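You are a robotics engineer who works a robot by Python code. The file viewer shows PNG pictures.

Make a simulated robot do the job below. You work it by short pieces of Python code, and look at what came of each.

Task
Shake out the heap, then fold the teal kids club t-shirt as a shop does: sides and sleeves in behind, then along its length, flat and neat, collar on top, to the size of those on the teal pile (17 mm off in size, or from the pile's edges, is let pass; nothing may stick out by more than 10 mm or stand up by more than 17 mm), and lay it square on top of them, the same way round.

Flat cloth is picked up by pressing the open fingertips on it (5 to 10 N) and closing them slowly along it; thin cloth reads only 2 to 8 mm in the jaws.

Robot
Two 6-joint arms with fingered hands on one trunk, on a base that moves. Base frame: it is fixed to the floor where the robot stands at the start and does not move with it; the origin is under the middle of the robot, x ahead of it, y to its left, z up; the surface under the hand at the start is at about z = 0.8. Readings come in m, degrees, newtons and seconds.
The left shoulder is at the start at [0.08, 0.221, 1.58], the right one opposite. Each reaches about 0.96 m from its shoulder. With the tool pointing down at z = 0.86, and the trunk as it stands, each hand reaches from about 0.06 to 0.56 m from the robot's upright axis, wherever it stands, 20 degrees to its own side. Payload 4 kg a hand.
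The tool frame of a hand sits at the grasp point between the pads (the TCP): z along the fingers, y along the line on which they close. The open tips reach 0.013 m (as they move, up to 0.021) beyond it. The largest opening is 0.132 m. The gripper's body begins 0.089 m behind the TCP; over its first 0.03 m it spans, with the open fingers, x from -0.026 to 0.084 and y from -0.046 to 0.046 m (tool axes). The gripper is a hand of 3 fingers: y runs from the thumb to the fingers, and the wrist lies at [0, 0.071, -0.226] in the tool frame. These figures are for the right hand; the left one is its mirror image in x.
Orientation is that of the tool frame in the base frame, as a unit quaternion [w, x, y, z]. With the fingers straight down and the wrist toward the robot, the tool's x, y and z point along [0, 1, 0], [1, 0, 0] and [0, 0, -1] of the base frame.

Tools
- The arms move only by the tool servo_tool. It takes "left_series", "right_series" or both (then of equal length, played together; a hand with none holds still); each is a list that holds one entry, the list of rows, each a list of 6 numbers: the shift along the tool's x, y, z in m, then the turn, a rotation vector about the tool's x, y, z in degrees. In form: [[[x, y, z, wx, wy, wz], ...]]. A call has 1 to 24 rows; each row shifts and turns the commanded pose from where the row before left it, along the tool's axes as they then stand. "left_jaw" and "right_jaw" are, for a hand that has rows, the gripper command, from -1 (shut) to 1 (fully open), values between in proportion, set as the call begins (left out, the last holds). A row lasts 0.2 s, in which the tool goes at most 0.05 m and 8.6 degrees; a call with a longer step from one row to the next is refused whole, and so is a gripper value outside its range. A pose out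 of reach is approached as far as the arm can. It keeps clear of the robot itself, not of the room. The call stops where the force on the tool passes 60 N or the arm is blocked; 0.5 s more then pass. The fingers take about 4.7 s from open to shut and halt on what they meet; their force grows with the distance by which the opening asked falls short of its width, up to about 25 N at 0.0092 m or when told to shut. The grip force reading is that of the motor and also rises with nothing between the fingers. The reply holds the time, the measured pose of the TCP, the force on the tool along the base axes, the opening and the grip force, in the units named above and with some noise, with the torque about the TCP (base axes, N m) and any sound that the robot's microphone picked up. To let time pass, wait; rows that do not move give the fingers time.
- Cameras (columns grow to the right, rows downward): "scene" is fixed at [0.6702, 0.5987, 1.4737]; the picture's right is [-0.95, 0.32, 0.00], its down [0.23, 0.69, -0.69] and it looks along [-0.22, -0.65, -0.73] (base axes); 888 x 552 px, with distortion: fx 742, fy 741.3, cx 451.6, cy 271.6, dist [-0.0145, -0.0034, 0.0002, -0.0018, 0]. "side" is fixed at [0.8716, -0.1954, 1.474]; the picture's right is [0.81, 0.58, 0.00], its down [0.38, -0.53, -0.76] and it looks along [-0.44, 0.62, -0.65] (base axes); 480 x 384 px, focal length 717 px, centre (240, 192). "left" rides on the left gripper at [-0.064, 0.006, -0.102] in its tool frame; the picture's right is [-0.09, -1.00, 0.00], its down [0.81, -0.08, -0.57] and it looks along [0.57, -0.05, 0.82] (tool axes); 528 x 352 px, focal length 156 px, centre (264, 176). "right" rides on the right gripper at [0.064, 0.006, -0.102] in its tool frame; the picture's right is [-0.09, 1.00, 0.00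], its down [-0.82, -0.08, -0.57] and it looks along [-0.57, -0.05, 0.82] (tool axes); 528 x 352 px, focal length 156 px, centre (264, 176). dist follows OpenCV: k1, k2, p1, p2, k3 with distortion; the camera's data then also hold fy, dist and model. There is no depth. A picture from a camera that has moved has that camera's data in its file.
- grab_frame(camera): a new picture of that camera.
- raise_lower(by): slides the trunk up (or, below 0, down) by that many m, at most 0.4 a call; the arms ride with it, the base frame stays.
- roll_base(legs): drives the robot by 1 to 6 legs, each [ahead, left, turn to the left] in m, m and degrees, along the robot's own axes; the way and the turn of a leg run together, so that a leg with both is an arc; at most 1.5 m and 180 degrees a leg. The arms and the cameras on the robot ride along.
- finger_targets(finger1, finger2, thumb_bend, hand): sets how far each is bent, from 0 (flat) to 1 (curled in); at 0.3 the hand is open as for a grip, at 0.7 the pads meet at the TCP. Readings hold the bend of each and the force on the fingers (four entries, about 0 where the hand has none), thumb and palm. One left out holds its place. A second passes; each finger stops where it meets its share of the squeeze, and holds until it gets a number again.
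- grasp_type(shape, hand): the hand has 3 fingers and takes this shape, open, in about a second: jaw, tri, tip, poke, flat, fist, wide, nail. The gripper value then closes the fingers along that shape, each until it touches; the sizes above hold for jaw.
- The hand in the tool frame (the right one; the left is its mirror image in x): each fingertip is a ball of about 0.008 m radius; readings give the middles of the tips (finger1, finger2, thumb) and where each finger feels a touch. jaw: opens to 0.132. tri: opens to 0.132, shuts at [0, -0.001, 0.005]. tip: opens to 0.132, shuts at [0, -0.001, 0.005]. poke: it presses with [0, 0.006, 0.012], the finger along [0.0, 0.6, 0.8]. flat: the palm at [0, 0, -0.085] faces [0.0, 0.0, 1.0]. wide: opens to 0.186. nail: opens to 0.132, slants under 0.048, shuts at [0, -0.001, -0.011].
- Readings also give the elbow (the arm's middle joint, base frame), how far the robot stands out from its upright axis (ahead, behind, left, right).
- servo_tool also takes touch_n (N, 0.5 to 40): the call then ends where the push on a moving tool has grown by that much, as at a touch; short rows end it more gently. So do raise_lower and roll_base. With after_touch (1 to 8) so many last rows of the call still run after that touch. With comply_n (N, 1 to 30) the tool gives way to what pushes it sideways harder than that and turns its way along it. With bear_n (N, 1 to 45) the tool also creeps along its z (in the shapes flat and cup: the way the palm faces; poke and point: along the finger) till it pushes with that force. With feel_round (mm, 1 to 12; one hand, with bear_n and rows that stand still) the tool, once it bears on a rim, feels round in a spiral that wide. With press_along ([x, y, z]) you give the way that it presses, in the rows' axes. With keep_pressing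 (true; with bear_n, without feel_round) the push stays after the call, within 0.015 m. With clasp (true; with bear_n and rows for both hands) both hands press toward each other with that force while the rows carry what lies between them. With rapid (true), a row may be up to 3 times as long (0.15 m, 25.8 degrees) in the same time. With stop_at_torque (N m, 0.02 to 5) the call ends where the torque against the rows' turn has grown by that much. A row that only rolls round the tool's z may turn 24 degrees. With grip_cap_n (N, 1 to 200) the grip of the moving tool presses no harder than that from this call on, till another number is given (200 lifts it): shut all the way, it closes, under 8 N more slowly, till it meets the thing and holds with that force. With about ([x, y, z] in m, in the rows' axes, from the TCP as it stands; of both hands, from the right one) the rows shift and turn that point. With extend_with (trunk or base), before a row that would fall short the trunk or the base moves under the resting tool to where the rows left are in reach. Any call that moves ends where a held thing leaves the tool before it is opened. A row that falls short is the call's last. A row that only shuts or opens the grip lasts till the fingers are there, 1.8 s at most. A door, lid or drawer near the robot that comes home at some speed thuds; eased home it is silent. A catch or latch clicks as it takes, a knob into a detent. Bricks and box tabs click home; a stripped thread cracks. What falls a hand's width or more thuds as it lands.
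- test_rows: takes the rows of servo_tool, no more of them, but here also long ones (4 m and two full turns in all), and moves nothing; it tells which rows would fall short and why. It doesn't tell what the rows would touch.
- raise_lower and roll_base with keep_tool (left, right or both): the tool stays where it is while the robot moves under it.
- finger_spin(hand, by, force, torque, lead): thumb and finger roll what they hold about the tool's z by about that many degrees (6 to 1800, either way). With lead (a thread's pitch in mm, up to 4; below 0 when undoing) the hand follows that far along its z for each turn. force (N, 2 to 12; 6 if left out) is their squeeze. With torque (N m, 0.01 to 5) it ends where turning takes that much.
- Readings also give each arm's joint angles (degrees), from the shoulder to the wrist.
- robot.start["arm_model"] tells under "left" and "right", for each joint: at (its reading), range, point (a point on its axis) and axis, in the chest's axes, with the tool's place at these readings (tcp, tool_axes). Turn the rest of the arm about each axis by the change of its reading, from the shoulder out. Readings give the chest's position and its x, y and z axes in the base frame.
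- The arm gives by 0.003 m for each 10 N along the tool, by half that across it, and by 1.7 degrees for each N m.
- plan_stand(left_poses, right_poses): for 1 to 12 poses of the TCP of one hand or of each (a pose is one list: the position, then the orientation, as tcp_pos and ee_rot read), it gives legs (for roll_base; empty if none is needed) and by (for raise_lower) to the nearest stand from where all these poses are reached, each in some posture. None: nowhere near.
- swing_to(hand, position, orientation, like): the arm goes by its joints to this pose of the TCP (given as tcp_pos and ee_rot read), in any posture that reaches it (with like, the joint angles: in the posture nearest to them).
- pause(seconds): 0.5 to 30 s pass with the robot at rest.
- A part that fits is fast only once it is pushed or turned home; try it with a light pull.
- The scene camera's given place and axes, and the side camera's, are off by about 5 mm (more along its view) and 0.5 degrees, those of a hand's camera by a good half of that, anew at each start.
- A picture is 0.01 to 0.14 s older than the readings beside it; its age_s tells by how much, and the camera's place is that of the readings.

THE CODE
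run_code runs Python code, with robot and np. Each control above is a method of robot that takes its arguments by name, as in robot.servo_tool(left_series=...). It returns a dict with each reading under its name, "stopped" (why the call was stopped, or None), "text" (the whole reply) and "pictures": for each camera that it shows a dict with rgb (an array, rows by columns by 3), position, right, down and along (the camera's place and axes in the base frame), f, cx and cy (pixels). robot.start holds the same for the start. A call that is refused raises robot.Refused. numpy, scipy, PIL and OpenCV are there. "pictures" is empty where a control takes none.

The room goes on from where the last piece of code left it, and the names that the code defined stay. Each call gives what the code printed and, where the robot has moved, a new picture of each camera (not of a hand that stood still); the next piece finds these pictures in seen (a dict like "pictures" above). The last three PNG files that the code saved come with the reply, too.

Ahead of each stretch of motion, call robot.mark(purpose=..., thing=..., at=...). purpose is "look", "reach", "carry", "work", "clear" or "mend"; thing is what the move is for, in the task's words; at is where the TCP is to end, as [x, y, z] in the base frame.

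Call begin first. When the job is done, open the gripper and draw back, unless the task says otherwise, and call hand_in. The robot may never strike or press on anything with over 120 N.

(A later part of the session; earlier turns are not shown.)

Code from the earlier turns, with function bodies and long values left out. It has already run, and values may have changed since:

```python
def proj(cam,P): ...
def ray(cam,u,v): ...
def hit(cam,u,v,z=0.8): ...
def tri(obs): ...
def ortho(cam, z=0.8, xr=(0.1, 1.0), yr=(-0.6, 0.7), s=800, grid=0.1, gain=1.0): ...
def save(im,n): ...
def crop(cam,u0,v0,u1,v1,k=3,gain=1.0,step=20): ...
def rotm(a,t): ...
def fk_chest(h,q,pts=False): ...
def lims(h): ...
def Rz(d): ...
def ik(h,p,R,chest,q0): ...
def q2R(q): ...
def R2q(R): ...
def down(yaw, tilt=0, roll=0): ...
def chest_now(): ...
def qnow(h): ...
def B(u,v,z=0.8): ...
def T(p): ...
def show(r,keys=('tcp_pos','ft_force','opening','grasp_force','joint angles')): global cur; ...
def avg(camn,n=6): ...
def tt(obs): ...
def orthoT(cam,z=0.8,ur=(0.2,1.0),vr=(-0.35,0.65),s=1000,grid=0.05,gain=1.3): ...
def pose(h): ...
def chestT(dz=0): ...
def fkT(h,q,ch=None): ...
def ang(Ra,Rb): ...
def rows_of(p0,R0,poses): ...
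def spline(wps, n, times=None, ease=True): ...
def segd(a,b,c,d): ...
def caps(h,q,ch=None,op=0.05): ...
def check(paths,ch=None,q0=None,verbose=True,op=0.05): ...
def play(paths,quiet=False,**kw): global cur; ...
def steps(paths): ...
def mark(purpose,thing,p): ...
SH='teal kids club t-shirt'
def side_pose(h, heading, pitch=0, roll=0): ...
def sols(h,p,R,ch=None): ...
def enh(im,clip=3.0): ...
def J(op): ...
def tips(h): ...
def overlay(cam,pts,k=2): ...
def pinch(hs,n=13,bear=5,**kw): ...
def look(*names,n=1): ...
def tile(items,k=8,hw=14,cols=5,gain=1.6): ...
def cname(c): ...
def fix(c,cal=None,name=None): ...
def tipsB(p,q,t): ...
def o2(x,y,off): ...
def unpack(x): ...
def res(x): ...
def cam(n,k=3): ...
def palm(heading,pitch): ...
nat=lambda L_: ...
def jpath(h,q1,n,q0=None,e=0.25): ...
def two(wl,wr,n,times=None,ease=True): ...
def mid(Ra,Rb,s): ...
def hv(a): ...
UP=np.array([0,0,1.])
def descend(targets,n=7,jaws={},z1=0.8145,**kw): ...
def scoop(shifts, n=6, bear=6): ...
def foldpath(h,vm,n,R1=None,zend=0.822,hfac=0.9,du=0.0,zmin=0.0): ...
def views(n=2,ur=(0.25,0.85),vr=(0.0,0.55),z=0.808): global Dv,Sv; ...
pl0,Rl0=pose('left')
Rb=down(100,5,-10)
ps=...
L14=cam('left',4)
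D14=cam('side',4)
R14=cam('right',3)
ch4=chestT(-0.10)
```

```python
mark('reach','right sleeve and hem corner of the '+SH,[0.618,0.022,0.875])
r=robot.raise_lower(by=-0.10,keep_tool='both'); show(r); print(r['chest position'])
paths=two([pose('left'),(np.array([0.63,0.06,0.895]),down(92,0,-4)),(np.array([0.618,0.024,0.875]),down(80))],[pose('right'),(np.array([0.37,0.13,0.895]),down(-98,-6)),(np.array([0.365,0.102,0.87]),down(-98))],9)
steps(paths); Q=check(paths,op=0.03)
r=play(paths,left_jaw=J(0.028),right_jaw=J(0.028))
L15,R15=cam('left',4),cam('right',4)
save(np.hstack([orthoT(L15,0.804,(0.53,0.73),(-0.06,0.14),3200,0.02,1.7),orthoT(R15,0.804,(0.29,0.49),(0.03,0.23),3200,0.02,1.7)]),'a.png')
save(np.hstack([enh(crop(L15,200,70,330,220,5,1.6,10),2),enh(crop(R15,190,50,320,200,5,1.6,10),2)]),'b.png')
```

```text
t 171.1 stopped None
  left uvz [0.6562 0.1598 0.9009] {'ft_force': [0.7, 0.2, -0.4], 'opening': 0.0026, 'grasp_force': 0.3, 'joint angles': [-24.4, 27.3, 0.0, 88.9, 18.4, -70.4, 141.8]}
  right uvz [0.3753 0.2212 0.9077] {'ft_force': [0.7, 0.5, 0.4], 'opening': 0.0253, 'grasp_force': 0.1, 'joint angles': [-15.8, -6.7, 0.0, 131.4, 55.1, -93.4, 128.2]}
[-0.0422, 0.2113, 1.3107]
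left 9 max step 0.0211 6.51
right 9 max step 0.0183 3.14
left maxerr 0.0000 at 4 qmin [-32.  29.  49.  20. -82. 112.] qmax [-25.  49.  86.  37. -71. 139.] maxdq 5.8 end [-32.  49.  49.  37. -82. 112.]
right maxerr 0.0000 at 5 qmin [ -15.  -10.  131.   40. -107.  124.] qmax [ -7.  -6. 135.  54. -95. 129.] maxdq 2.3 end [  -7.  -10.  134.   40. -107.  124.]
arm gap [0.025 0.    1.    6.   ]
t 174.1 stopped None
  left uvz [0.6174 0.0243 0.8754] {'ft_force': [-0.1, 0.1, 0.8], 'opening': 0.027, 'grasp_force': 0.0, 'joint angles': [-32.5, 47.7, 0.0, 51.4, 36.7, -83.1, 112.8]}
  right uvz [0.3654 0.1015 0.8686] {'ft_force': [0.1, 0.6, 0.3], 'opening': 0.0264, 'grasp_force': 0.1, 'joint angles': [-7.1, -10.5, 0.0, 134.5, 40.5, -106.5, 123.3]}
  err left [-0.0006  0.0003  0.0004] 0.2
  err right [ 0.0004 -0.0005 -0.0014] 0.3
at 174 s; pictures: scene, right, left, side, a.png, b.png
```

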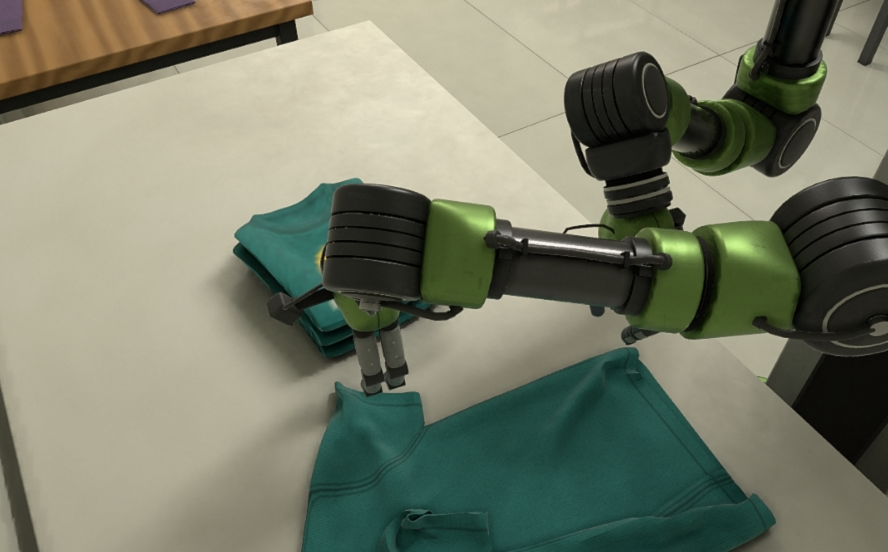

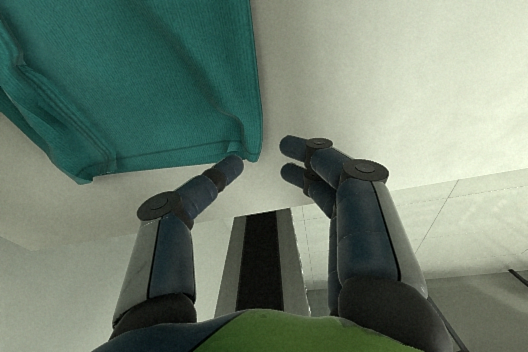

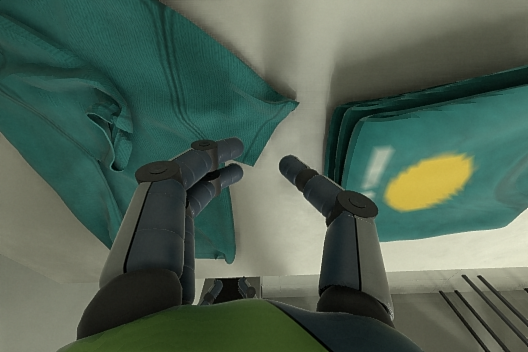

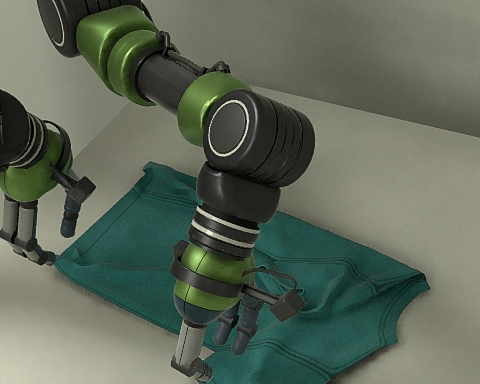

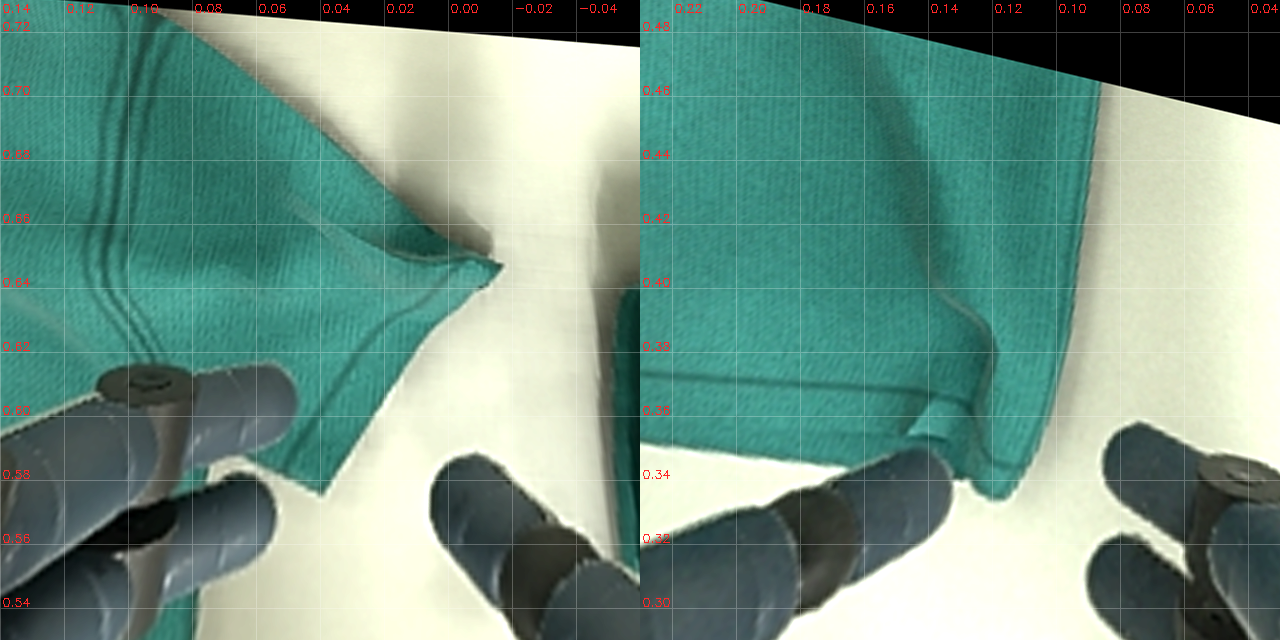

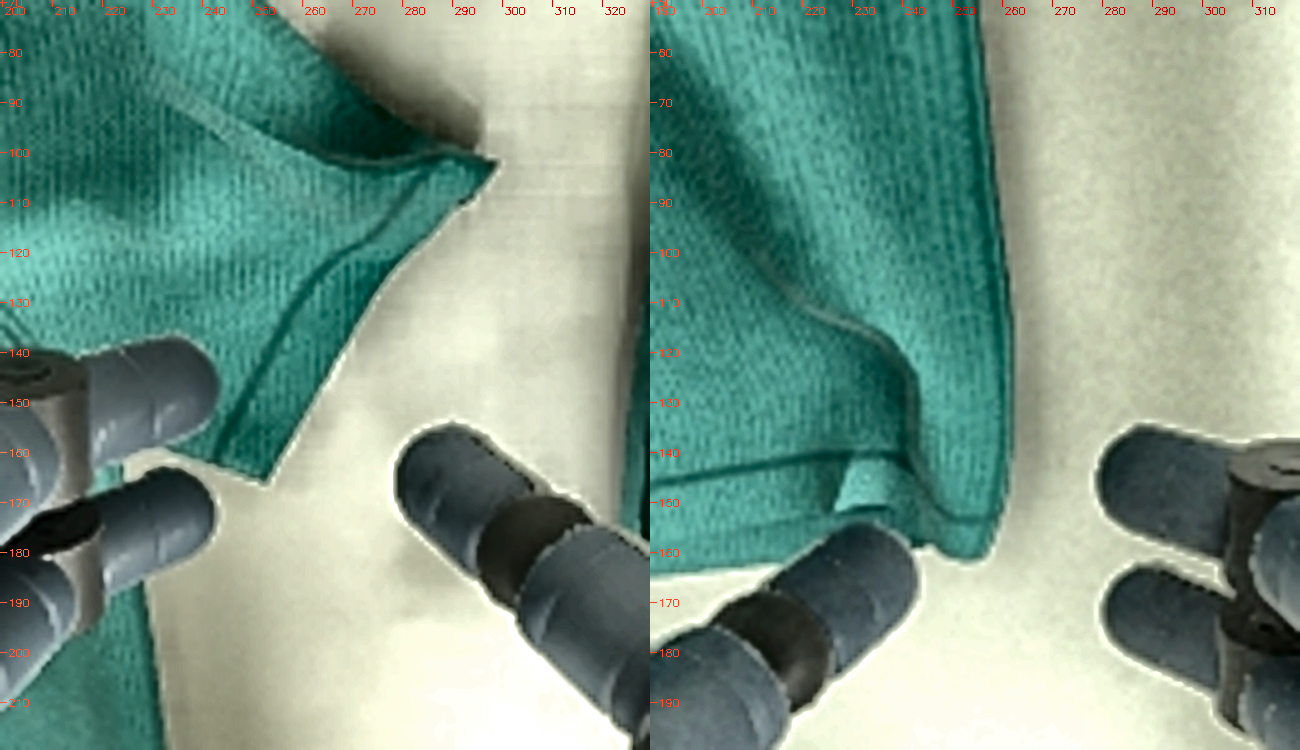

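```python
r=descend({'left':((0.614,0.018),down(72)),'right':((0.372,0.100),down(-98))},n=4,jaws={'left':0.022,'right':0.026},z1=0.8142)
L15,R15=cam('left',1),cam('right',1)
save(np.hstack([enh(crop(L15,200,100,330,220,5,1.6,10),2),enh(crop(R15,200,100,330,220,5,1.6,10),2)]),'a.png')
```

```text
left 6 max step 0.0205 3.03
right 6 max step 0.0209 0.1
left maxerr 0.0000 at 2 qmin [-32.  49.  29.  38. -82.  96.] qmax [-32.  54.  46.  40. -75. 108.] maxdq 6.4 end [-32.  54.  29.  40. -75.  96.]
right maxerr 0.0000 at 4 qmin [  -7.  -12.  126.   39. -106.  117.] qmax [ -7. -10. 133.  40. -99. 123.] maxdq 3.0 end [ -7. -12. 126.  39. -99. 117.]
arm gap [0.069 0.    1.    2.   ]
t 175.6 stopped None
  left uvz [0.6139 0.0174 0.8154] {'ft_force': [0.5, 0.1, 2.7], 'opening': 0.0226, 'grasp_force': 0.1, 'joint angles': [-32.8, 52.3, 0.0, 32.4, 39.7, -76.5, 97.6]}
  right uvz [0.3713 0.1    0.8157] {'ft_force': [-0.1, 0.4, 3.7], 'opening': 0.0253, 'grasp_force': 0.0, 'joint angles': [-6.5, -13.1, 0.0, 127.2, 39.3, -99.2, 116.4]}
  err left [-0.0001 -0.0006  0.0012] 0.1
  err right [-0.0007 -0.      0.0015] 0.4
left [0.0, 0.0, 0.0, 0.1, 0.0, 0.0] None
right [0.1, 0.0, 0.0, 0.0, 0.1, 0.0] None
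at 176 s; pictures: scene, right, left, side, a.png
```

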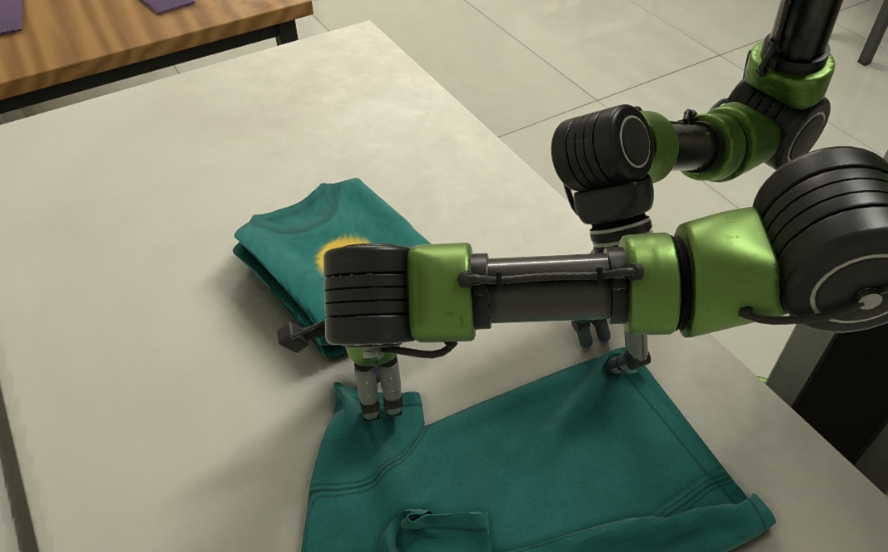

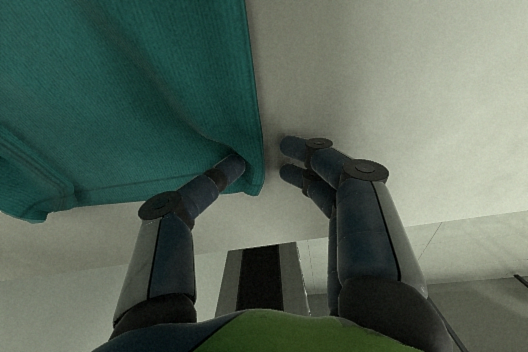

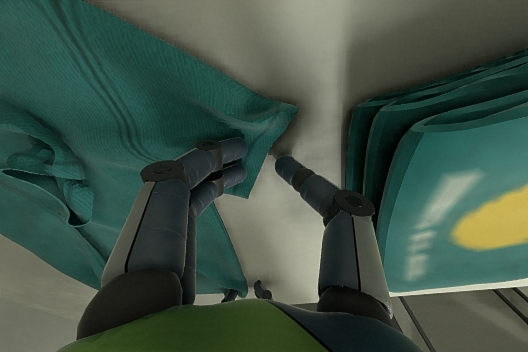

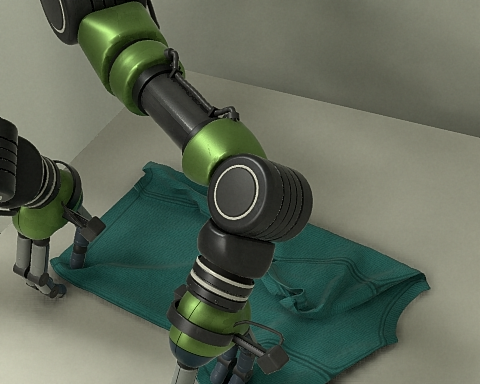

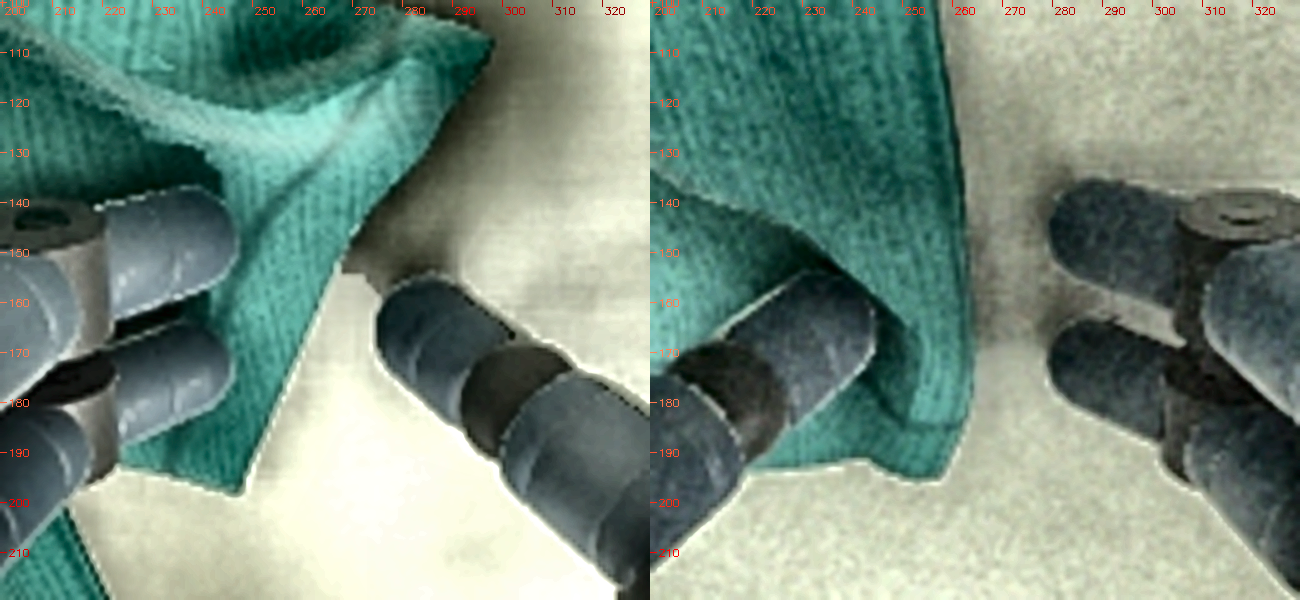

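```python
r=scoop({'left':0.007*hv(72),'right':0.008*hv(82)},n=6)
L15,R15=cam('left',1),cam('right',1)
save(np.hstack([enh(crop(L15,200,100,330,220,5,1.6,10),2),enh(crop(R15,200,100,330,220,5,1.6,10),2)]),'a.png')
```

```text
t 177.5 stopped None
  left uvz [0.6172 0.0243 0.8155] {'ft_force': [-0.6, 0.4, 7.3], 'opening': 0.0, 'grasp_force': 22.7, 'joint angles': [-32.2, 52.2, 0.0, 32.6, 39.8, -77.0, 97.2]}
  right uvz [0.3731 0.1092 0.8155] {'ft_force': [0.1, 1.4, 7.3], 'opening': 0.0, 'grasp_force': 25.0, 'joint angles': [-8.2, -12.5, 0.0, 126.6, 38.8, -98.3, 117.8]}
left [[-0.0117, 0.0048, 0.0068], [0.012, 0.0056, 0.0051], [-0.0004, -0.0065, 0.0047]]
right [[0.0116, 0.0041, 0.0063], [-0.0119, 0.0055, 0.0066], [-0.0001, -0.0083, 0.0042]]
at 180 s; pictures: scene, right, left, side, a.png
```

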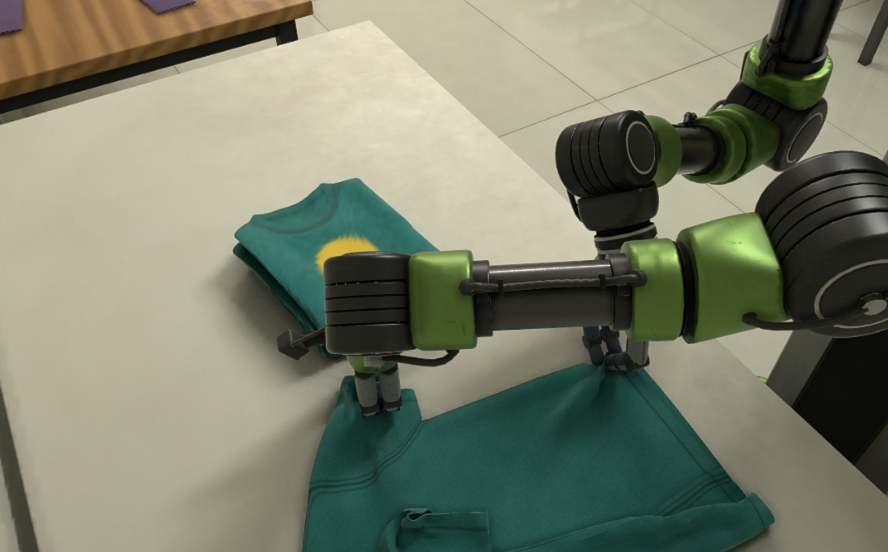

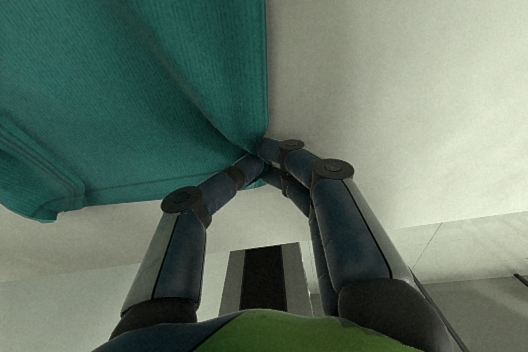

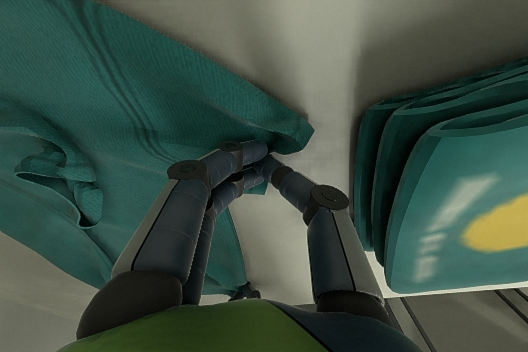

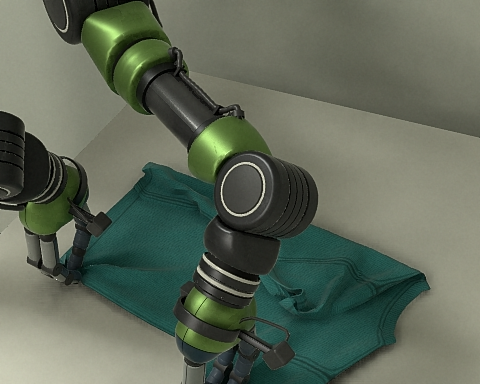

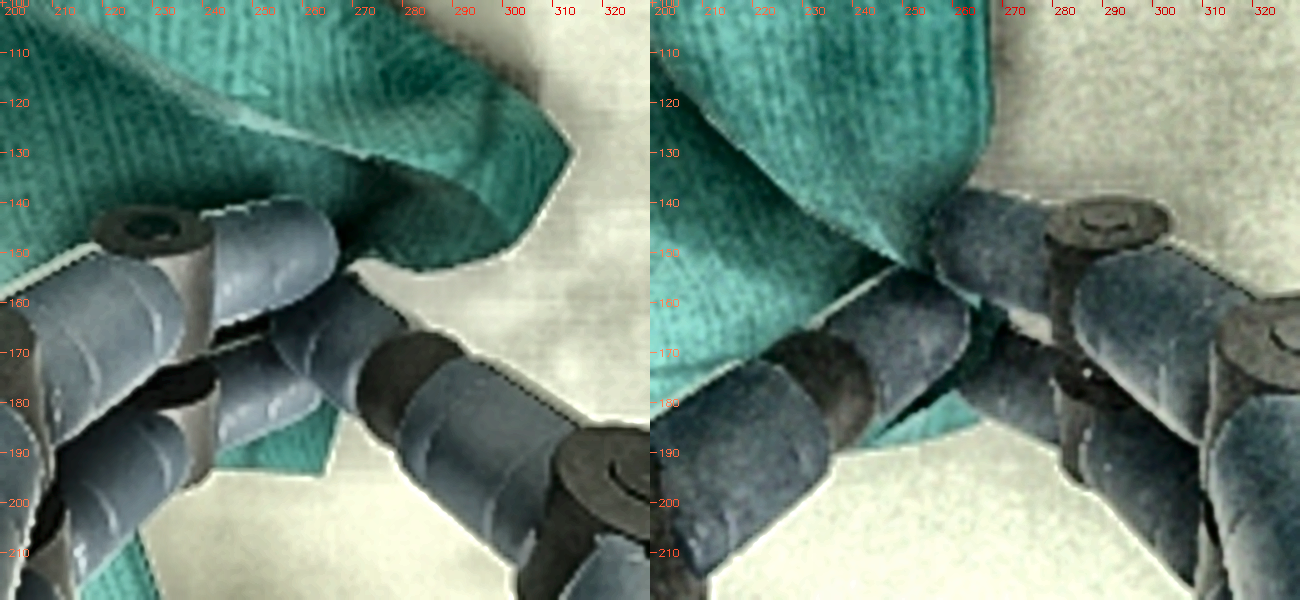

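```python
Nk=np.array([0.7855,0.2165,0]); av=hv(-6); bv=hv(84)
def SP(ax,lat,z): return Nk+ax*av+lat*bv+z*UP
def SC(p): return np.array([(p-Nk)@av,(p-Nk)@bv,p[2]])
pl0,Rl0=pose('left'); pr0,Rr0=pose('right'); print(SC(pl0),SC(pr0))
def arc(p0,R0,R1,latm,r1,dax,zend,th,hf=0.92):
    ax,lat,z=SC(p0); s=th/180; r=abs(lat-latm)+(r1-abs(lat-latm))*s; t=np.radians(th)
    return (SP(ax+dax*s,latm-r*np.cos(t),z+(zend-z)*s+hf*r*np.sin(t)),mid(R0,R1,min(1,s*1.1)))
AL=lambda th:arc(pl0,Rl0,down(98,-32),-0.100,0.116,0.008,0.829,th)
AR=lambda th:arc(pr0,Rr0,down(-96,10),-0.093,0.060,0.0,0.822,th,1.0)
ths=[135*(s-0.3*np.sin(2*np.pi*s)/(2*np.pi)) for s in np.arange(1,15)/14]
paths={'left':[AL(t) for t in ths+[150,165,180]],'right':[AR(t) for t in ths+[150,165,180]]}
steps(paths); Q=check(paths,op=0)
```

```text
[-0.14731134 -0.20871743  0.8155    ] [-0.39891989 -0.14979926  0.8155    ]
left 17 max step 0.0276 3.75
right 17 max step 0.0151 0.95
left maxerr 0.0000 at 0 qmin [-31.  27.  35.  41. -90.  97.] qmax [ -2.  52.  78.  71. -78. 113.] maxdq 5.9 end [ -2.  27.  67.  71. -83.  97.]
right maxerr 0.0000 at 3 qmin [ -33.  -11.  116.   23. -106.  119.] qmax [ -9.   1. 130.  38. -96. 137.] maxdq 2.5 end [-33.   0. 116.  23. -96. 136.]
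arm gap [0.073 4.    1.    2.   ]
at 180 s; pictures: none, as the robot has not moved
```

```python
mark('work','fold the right side and sleeve in',AL(180)[0])
r=play({h:v[:14] for h,v in paths.items()})
def shirtview(cams,z=0.808,name='a.png',s=1500,axr=(-0.47,0.04),latr=(-0.14,0.14)):
    ims=[]
    for c in cams:
        d=dict(c); M=np.stack([av,bv,UP],1)
        d['position']=(T(c['position'])-Nk)@M
        for k in ('right','down','along'): d[k]=T(c[k])@M
        ims.append(ortho(d,z,axr,latr,s,0.04,1.6))
    save(np.hstack(ims),name)
Sv,Dv,Lv,Rv=cam('scene',2),cam('side',3),cam('left',2),cam('right',2)
shirtview([Sv,Dv,Lv])
```

```text
t 184.9 stopped None
  left uvz [0.6424 0.2118 0.8955] {'ft_force': [0.7, -0.4, 0.5], 'opening': 0.0, 'grasp_force': 24.8, 'joint angles': [-6.9, 28.9, 0.0, 78.5, 64.7, -87.8, 108.8]}
  right uvz [0.3833 0.207  0.8595] {'ft_force': [0.0, 0.2, 0.5], 'opening': 0.0, 'grasp_force': 25.1, 'joint angles': [-30.3, -0.2, 0.0, 123.9, 25.0, -102.1, 137.0]}
  err left [-0.0006 -0.0003 -0.0044] 0.3
  err right [-0.0001 -0.0004 -0.0027] 0.5
at 193 s; pictures: scene, right, left, side, a.png
```

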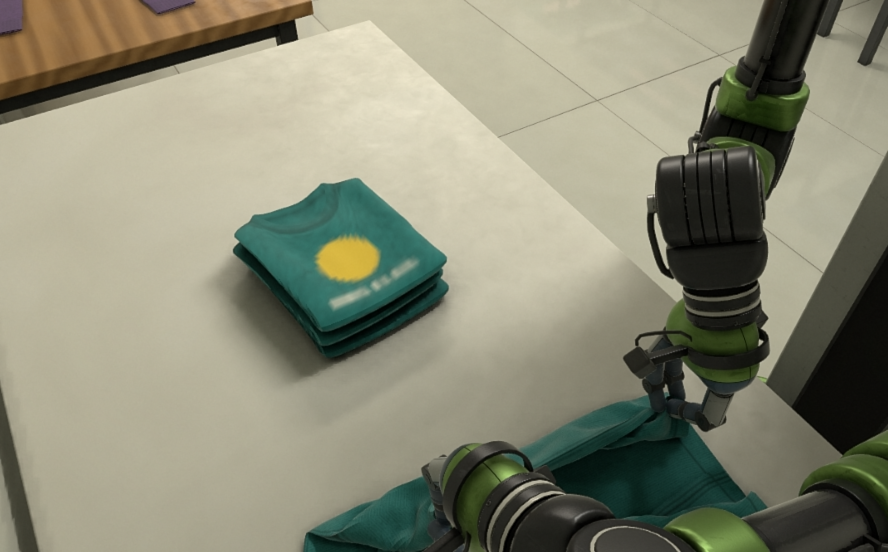

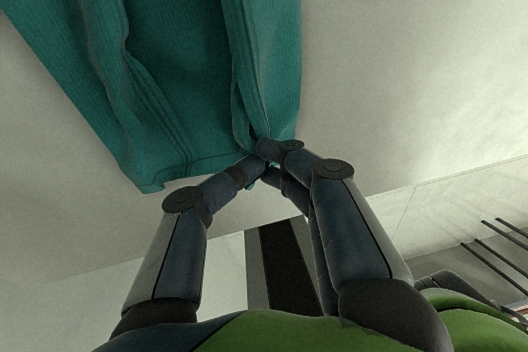

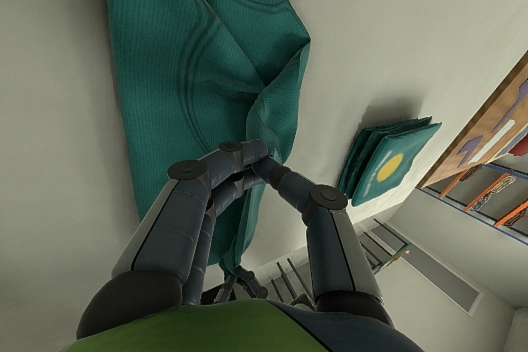

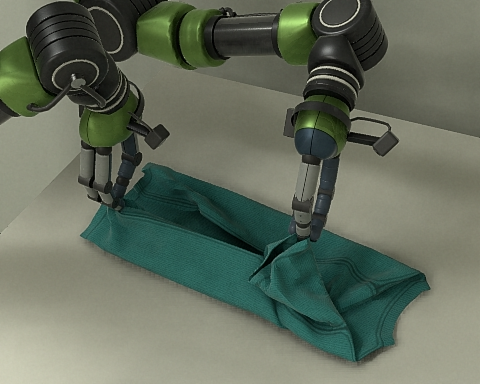

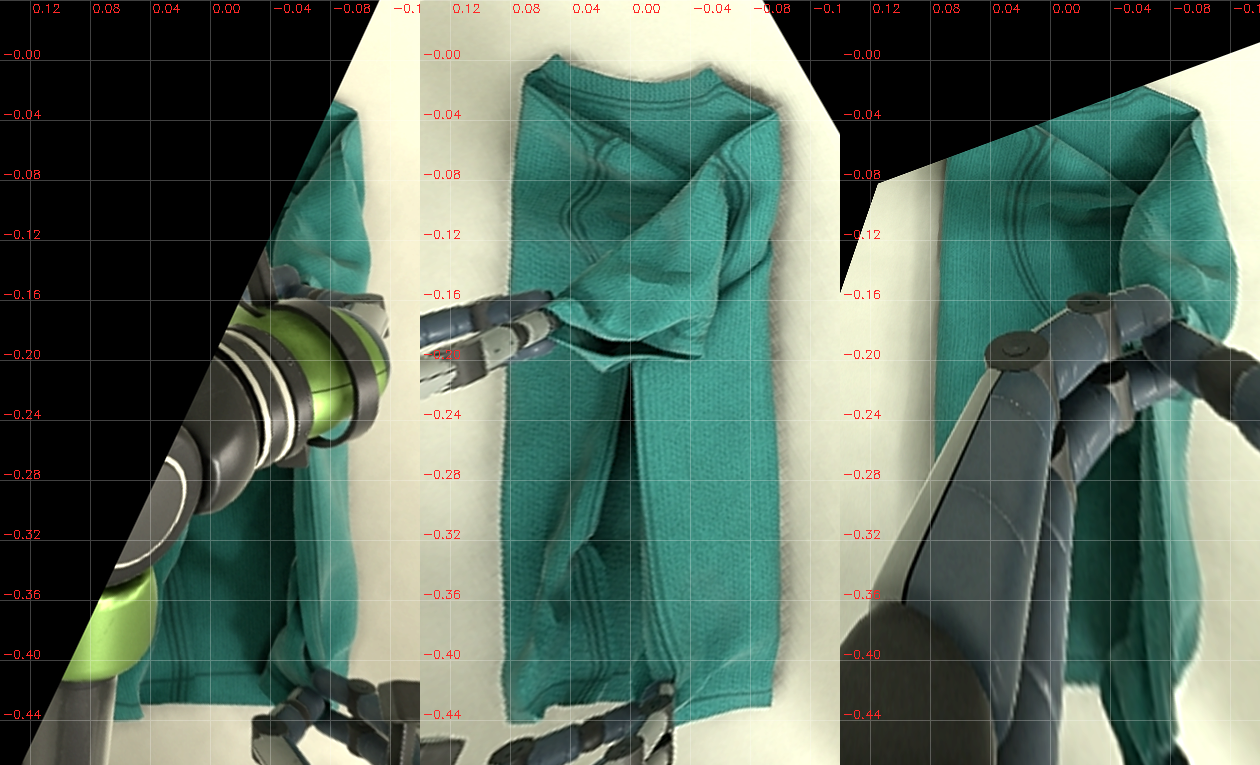

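```python
save(enh(crop(Dv,220,210,420,380,6,1.7,10),2),'a.png'); save(enh(crop(Lv,170,0,330,200,5,1.7,10),2),'b.png'); save(enh(crop(Rv,120,0,320,200,5,1.7,10),2),'c.png')
```

```text
at 193 s; pictures: a.png, b.png, c.png
```

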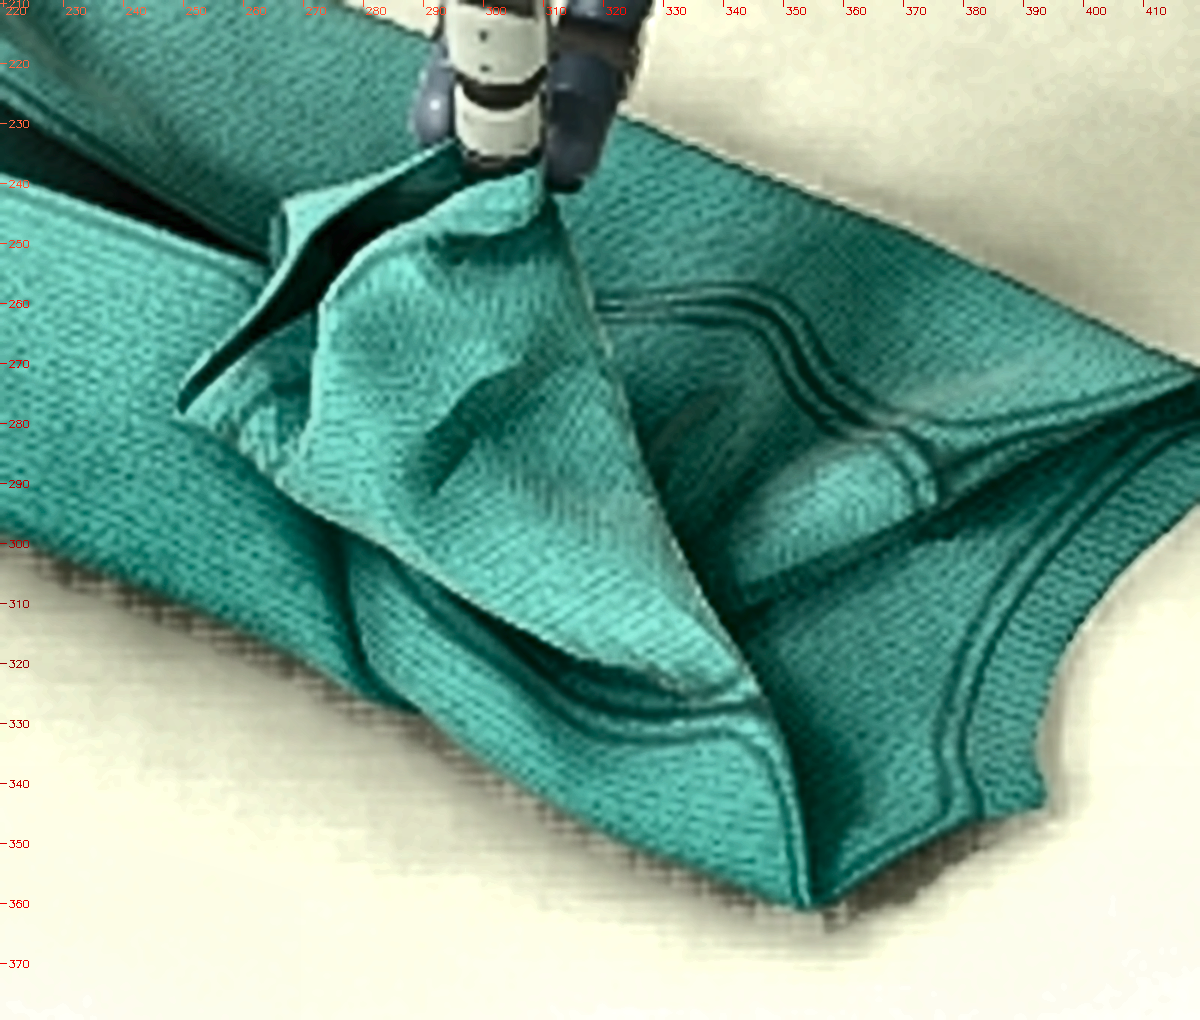

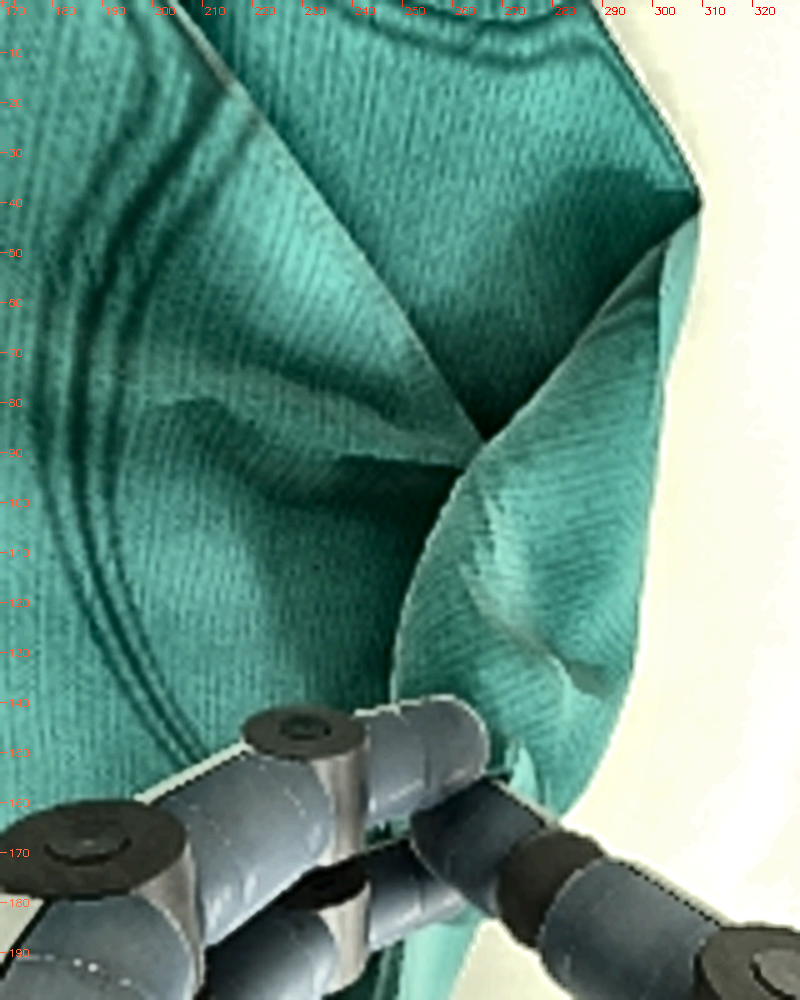

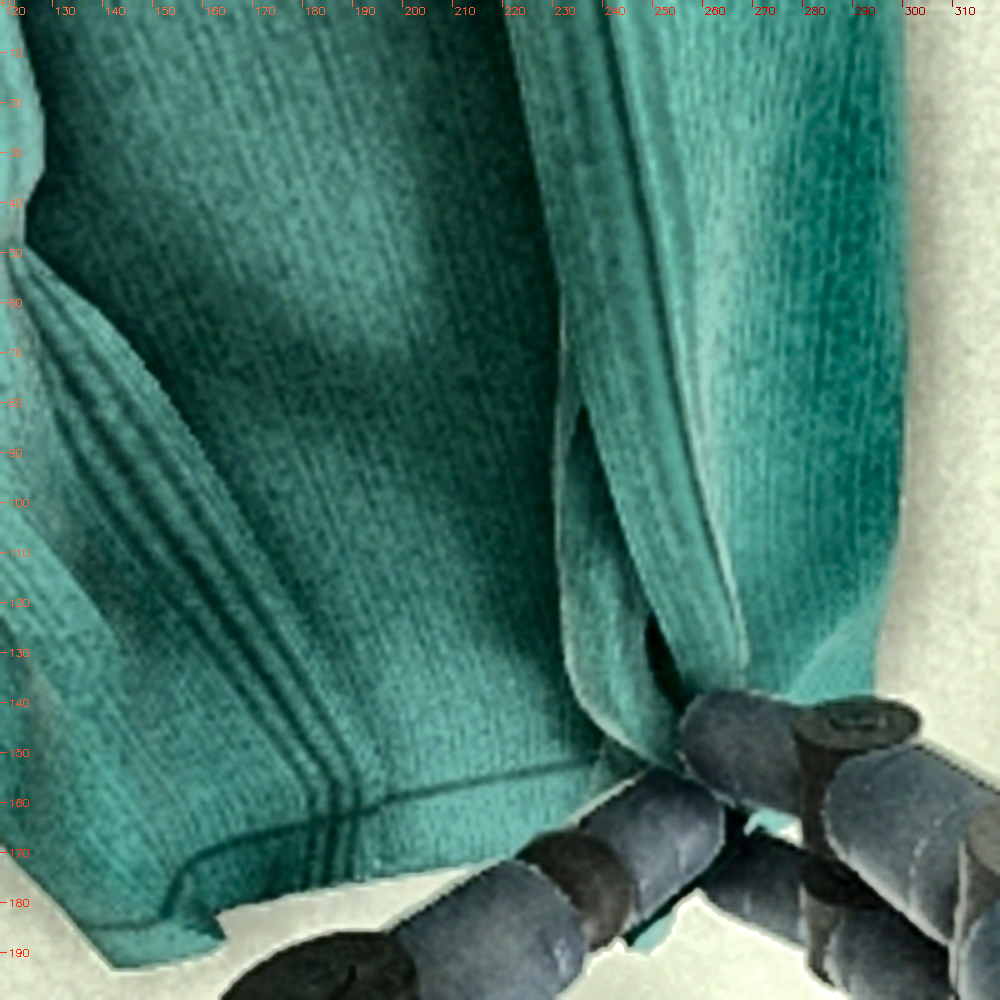

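```python
AL=lambda th:arc(pl0,Rl0,down(98,-32),-0.100,0.114,0.008,0.830,th)
AR=lambda th:arc(pr0,Rr0,down(-96,12),-0.093,0.068,0.0,0.823,th,0.9)
ths=[142,151,160,168,175,180]
paths={'left':[AL(t) for t in ths],'right':[AR(t) for t in ths]}
steps(paths); r=play(paths)
Sv,Dv,Lv,Rv=cam('scene',2),cam('side',3),cam('left',2),cam('right',2)
shirtview([Dv,Lv,Rv]); save(enh(crop(Dv,220,210,420,380,6,1.7,10),2),'b.png')
```

```text
left 6 max step 0.0162 2.25
right 6 max step 0.0104 1.77
t 197.4 stopped None
  left uvz [0.648  0.2451 0.8303] {'ft_force': [0.9, -0.3, 0.4], 'opening': 0.0, 'grasp_force': 24.9, 'joint angles': [-2.1, 26.1, 0.0, 69.5, 70.8, -82.9, 98.3]}
  right uvz [0.3861 0.234  0.8229] {'ft_force': [-0.3, 0.0, 1.0], 'opening': 0.0, 'grasp_force': 25.0, 'joint angles': [-35.2, 1.4, 0.0, 115.7, 20.9, -96.9, 138.2]}
  err left [-0.0004  0.0001  0.0003] 0.4
  err right [-0.0001  0.0007 -0.0001] 0.4
at 198 s; pictures: scene, right, left, side, a.png, b.png
```

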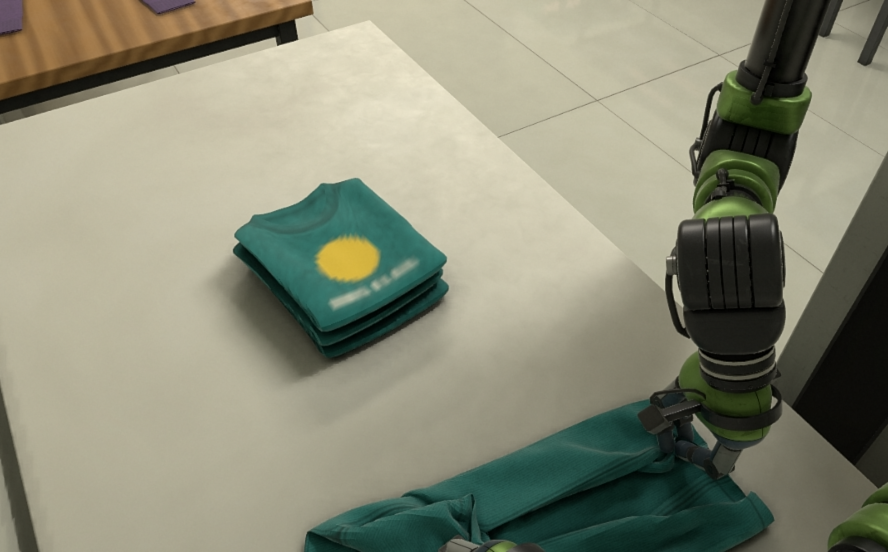

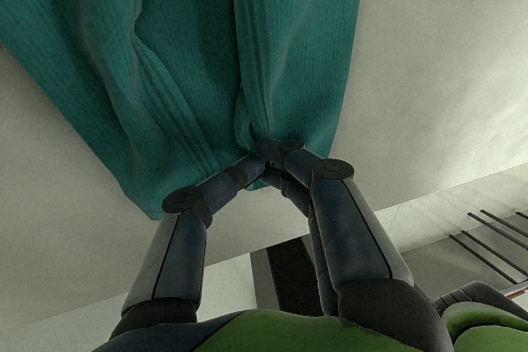

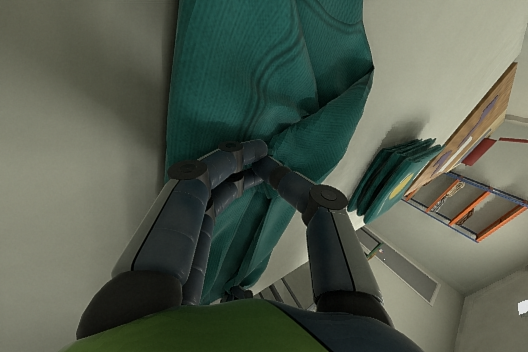

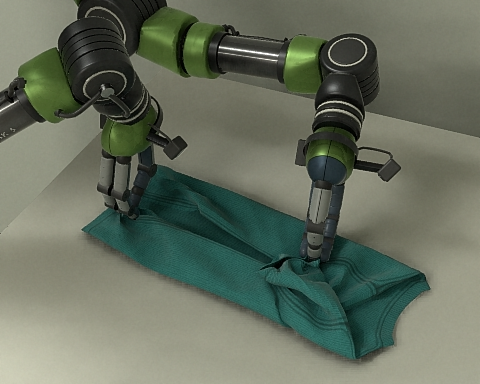

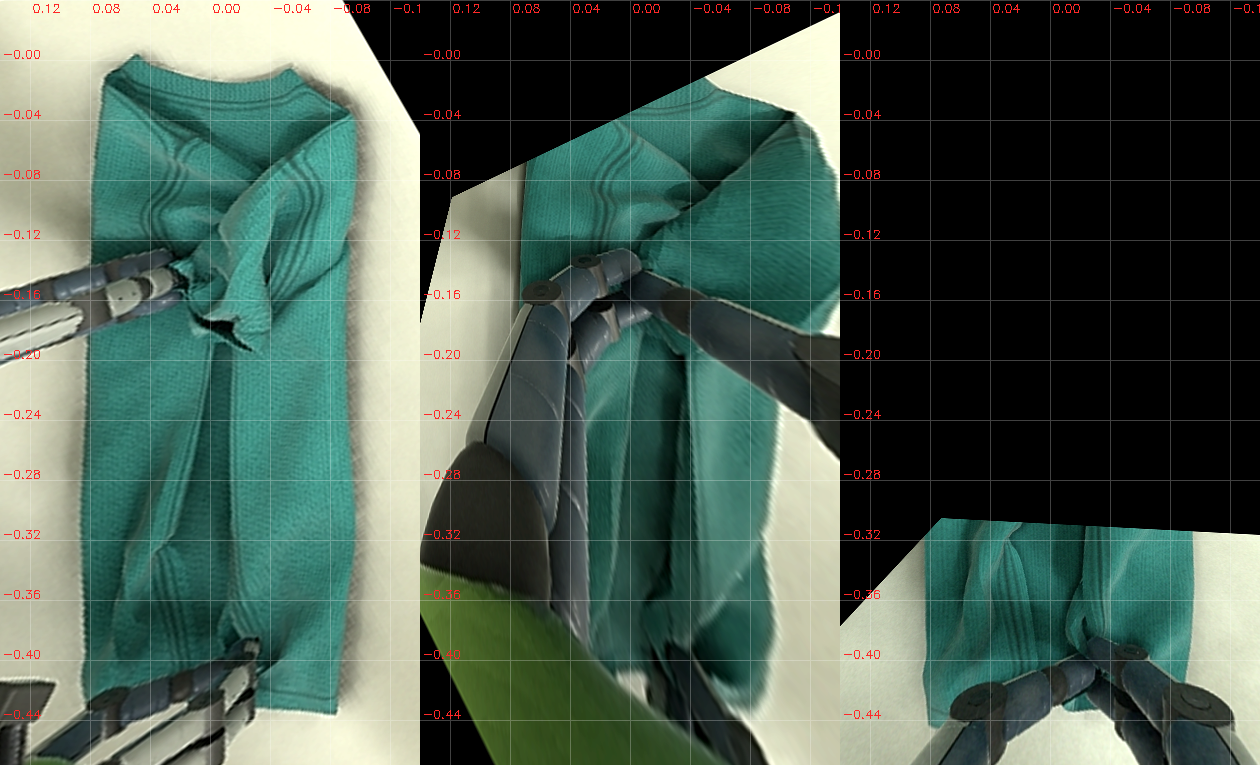

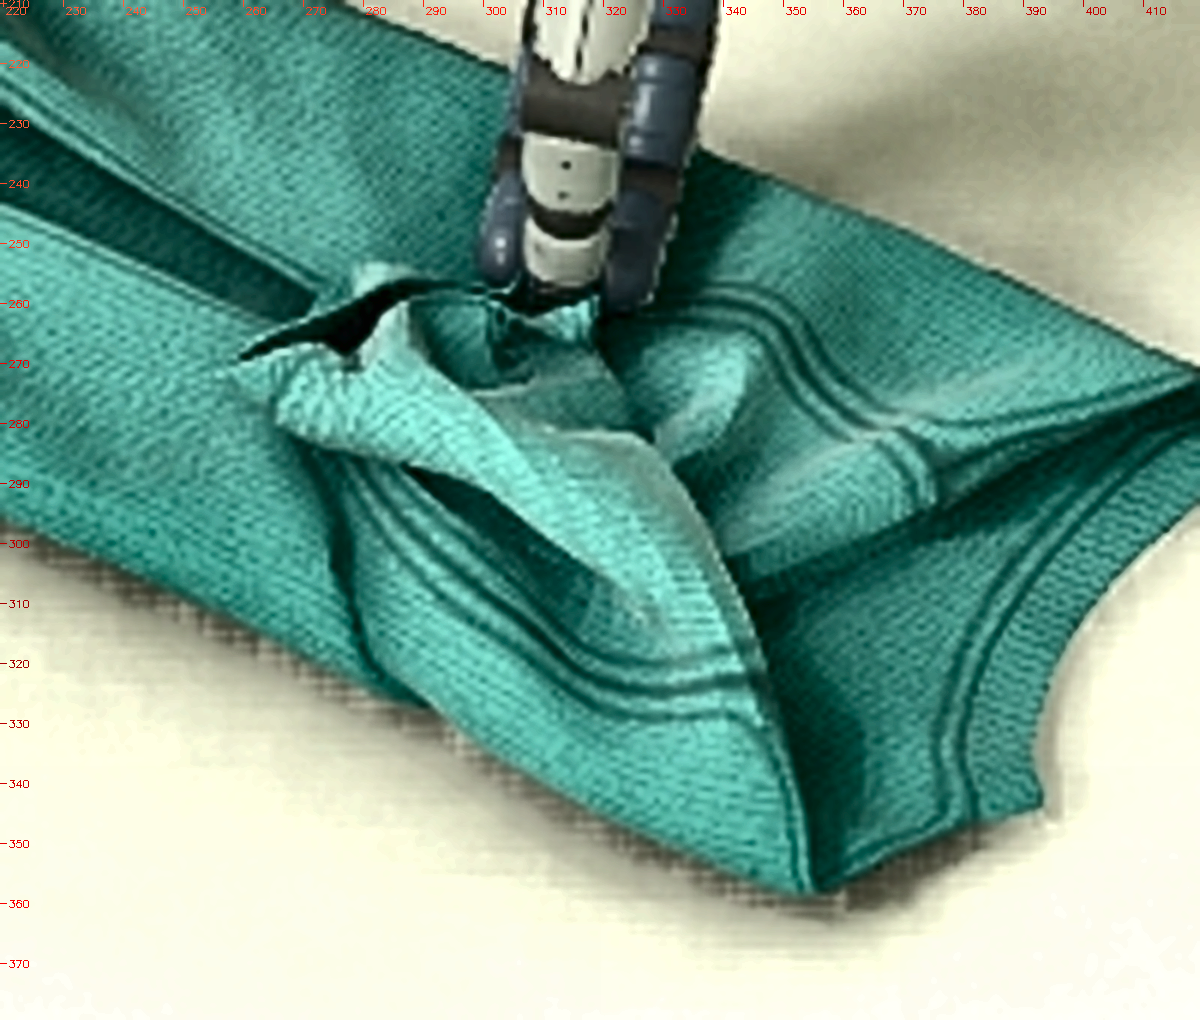

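```python
pl0,Rl0=pose('left'); pr0,Rr0=pose('right')
rel=two([(pl0,Rl0),(pl0+[0,0.004,0.002],Rl0),(pl0+[0.002,0.025,0.015],Rl0),(pl0+[0.0,0.02,0.085],down(105,-15))],
        [(pr0,Rr0),(pr0+[0,0.001,0.004],Rr0),(pr0+[0,0.010,0.025],Rr0),(pr0+[0.02,-0.03,0.085],down(-105,-5))],11,times=[0,4,7,11],ease=False)
steps(rel); Q=check(rel,op=0.03)
mark('clear','right side of the '+SH,rel['left'][-1][0])
r=play(rel,left_jaw=J(0.024),right_jaw=J(0.024))
Sv,Dv,Lv,Rv=cam('scene',3),cam('side',4),cam('left',3),cam('right',3)
shirtview([Dv,Lv,Rv]); save(enh(crop(Dv,220,210,420,380,6,1.7,10),2),'b.png'); save(enh(crop(Sv,290,440,560,552,5,1.6,10),2),'c.png')
```

```text
left 11 max step 0.0239 4.57
right 11 max step 0.0257 4.72
left maxerr 0.0000 at 4 qmin [ -6.  27.  68.  50. -89.  98.] qmax [  1.  29.  86.  71. -83. 122.] maxdq 6.0 end [ -6.  29.  86.  50. -89. 122.]
right maxerr 0.0000 at 8 qmin [ -36.    0.  115.   21. -100.  138.] qmax [-21.   4. 130.  35. -97. 142.] maxdq 5.0 end [-21.   0. 130.  35. -97. 142.]
arm gap [0.082 6.    1.    3.   ]
t 201.0 stopped None
  left uvz [0.6481 0.2652 0.916 ] {'ft_force': [0.8, -0.2, -0.3], 'opening': 0.0246, 'grasp_force': 0.1, 'joint angles': [-5.8, 28.3, 0.0, 88.0, 50.2, -89.4, 122.9]}
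  right uvz [0.4068 0.2038 0.9082] {'ft_force': [0.3, 0.2, 0.5], 'opening': 0.0251, 'grasp_force': 0.0, 'joint angles': [-21.6, -0.2, 0.0, 130.5, 34.7, -97.5, 141.8]}
  err left [0.0001 0.0001 0.0007] 0.6
  err right [ 0.0007 -0.0002  0.0003] 0.1
at 201 s; pictures: scene, right, left, side, a.png, b.png, c.png
```

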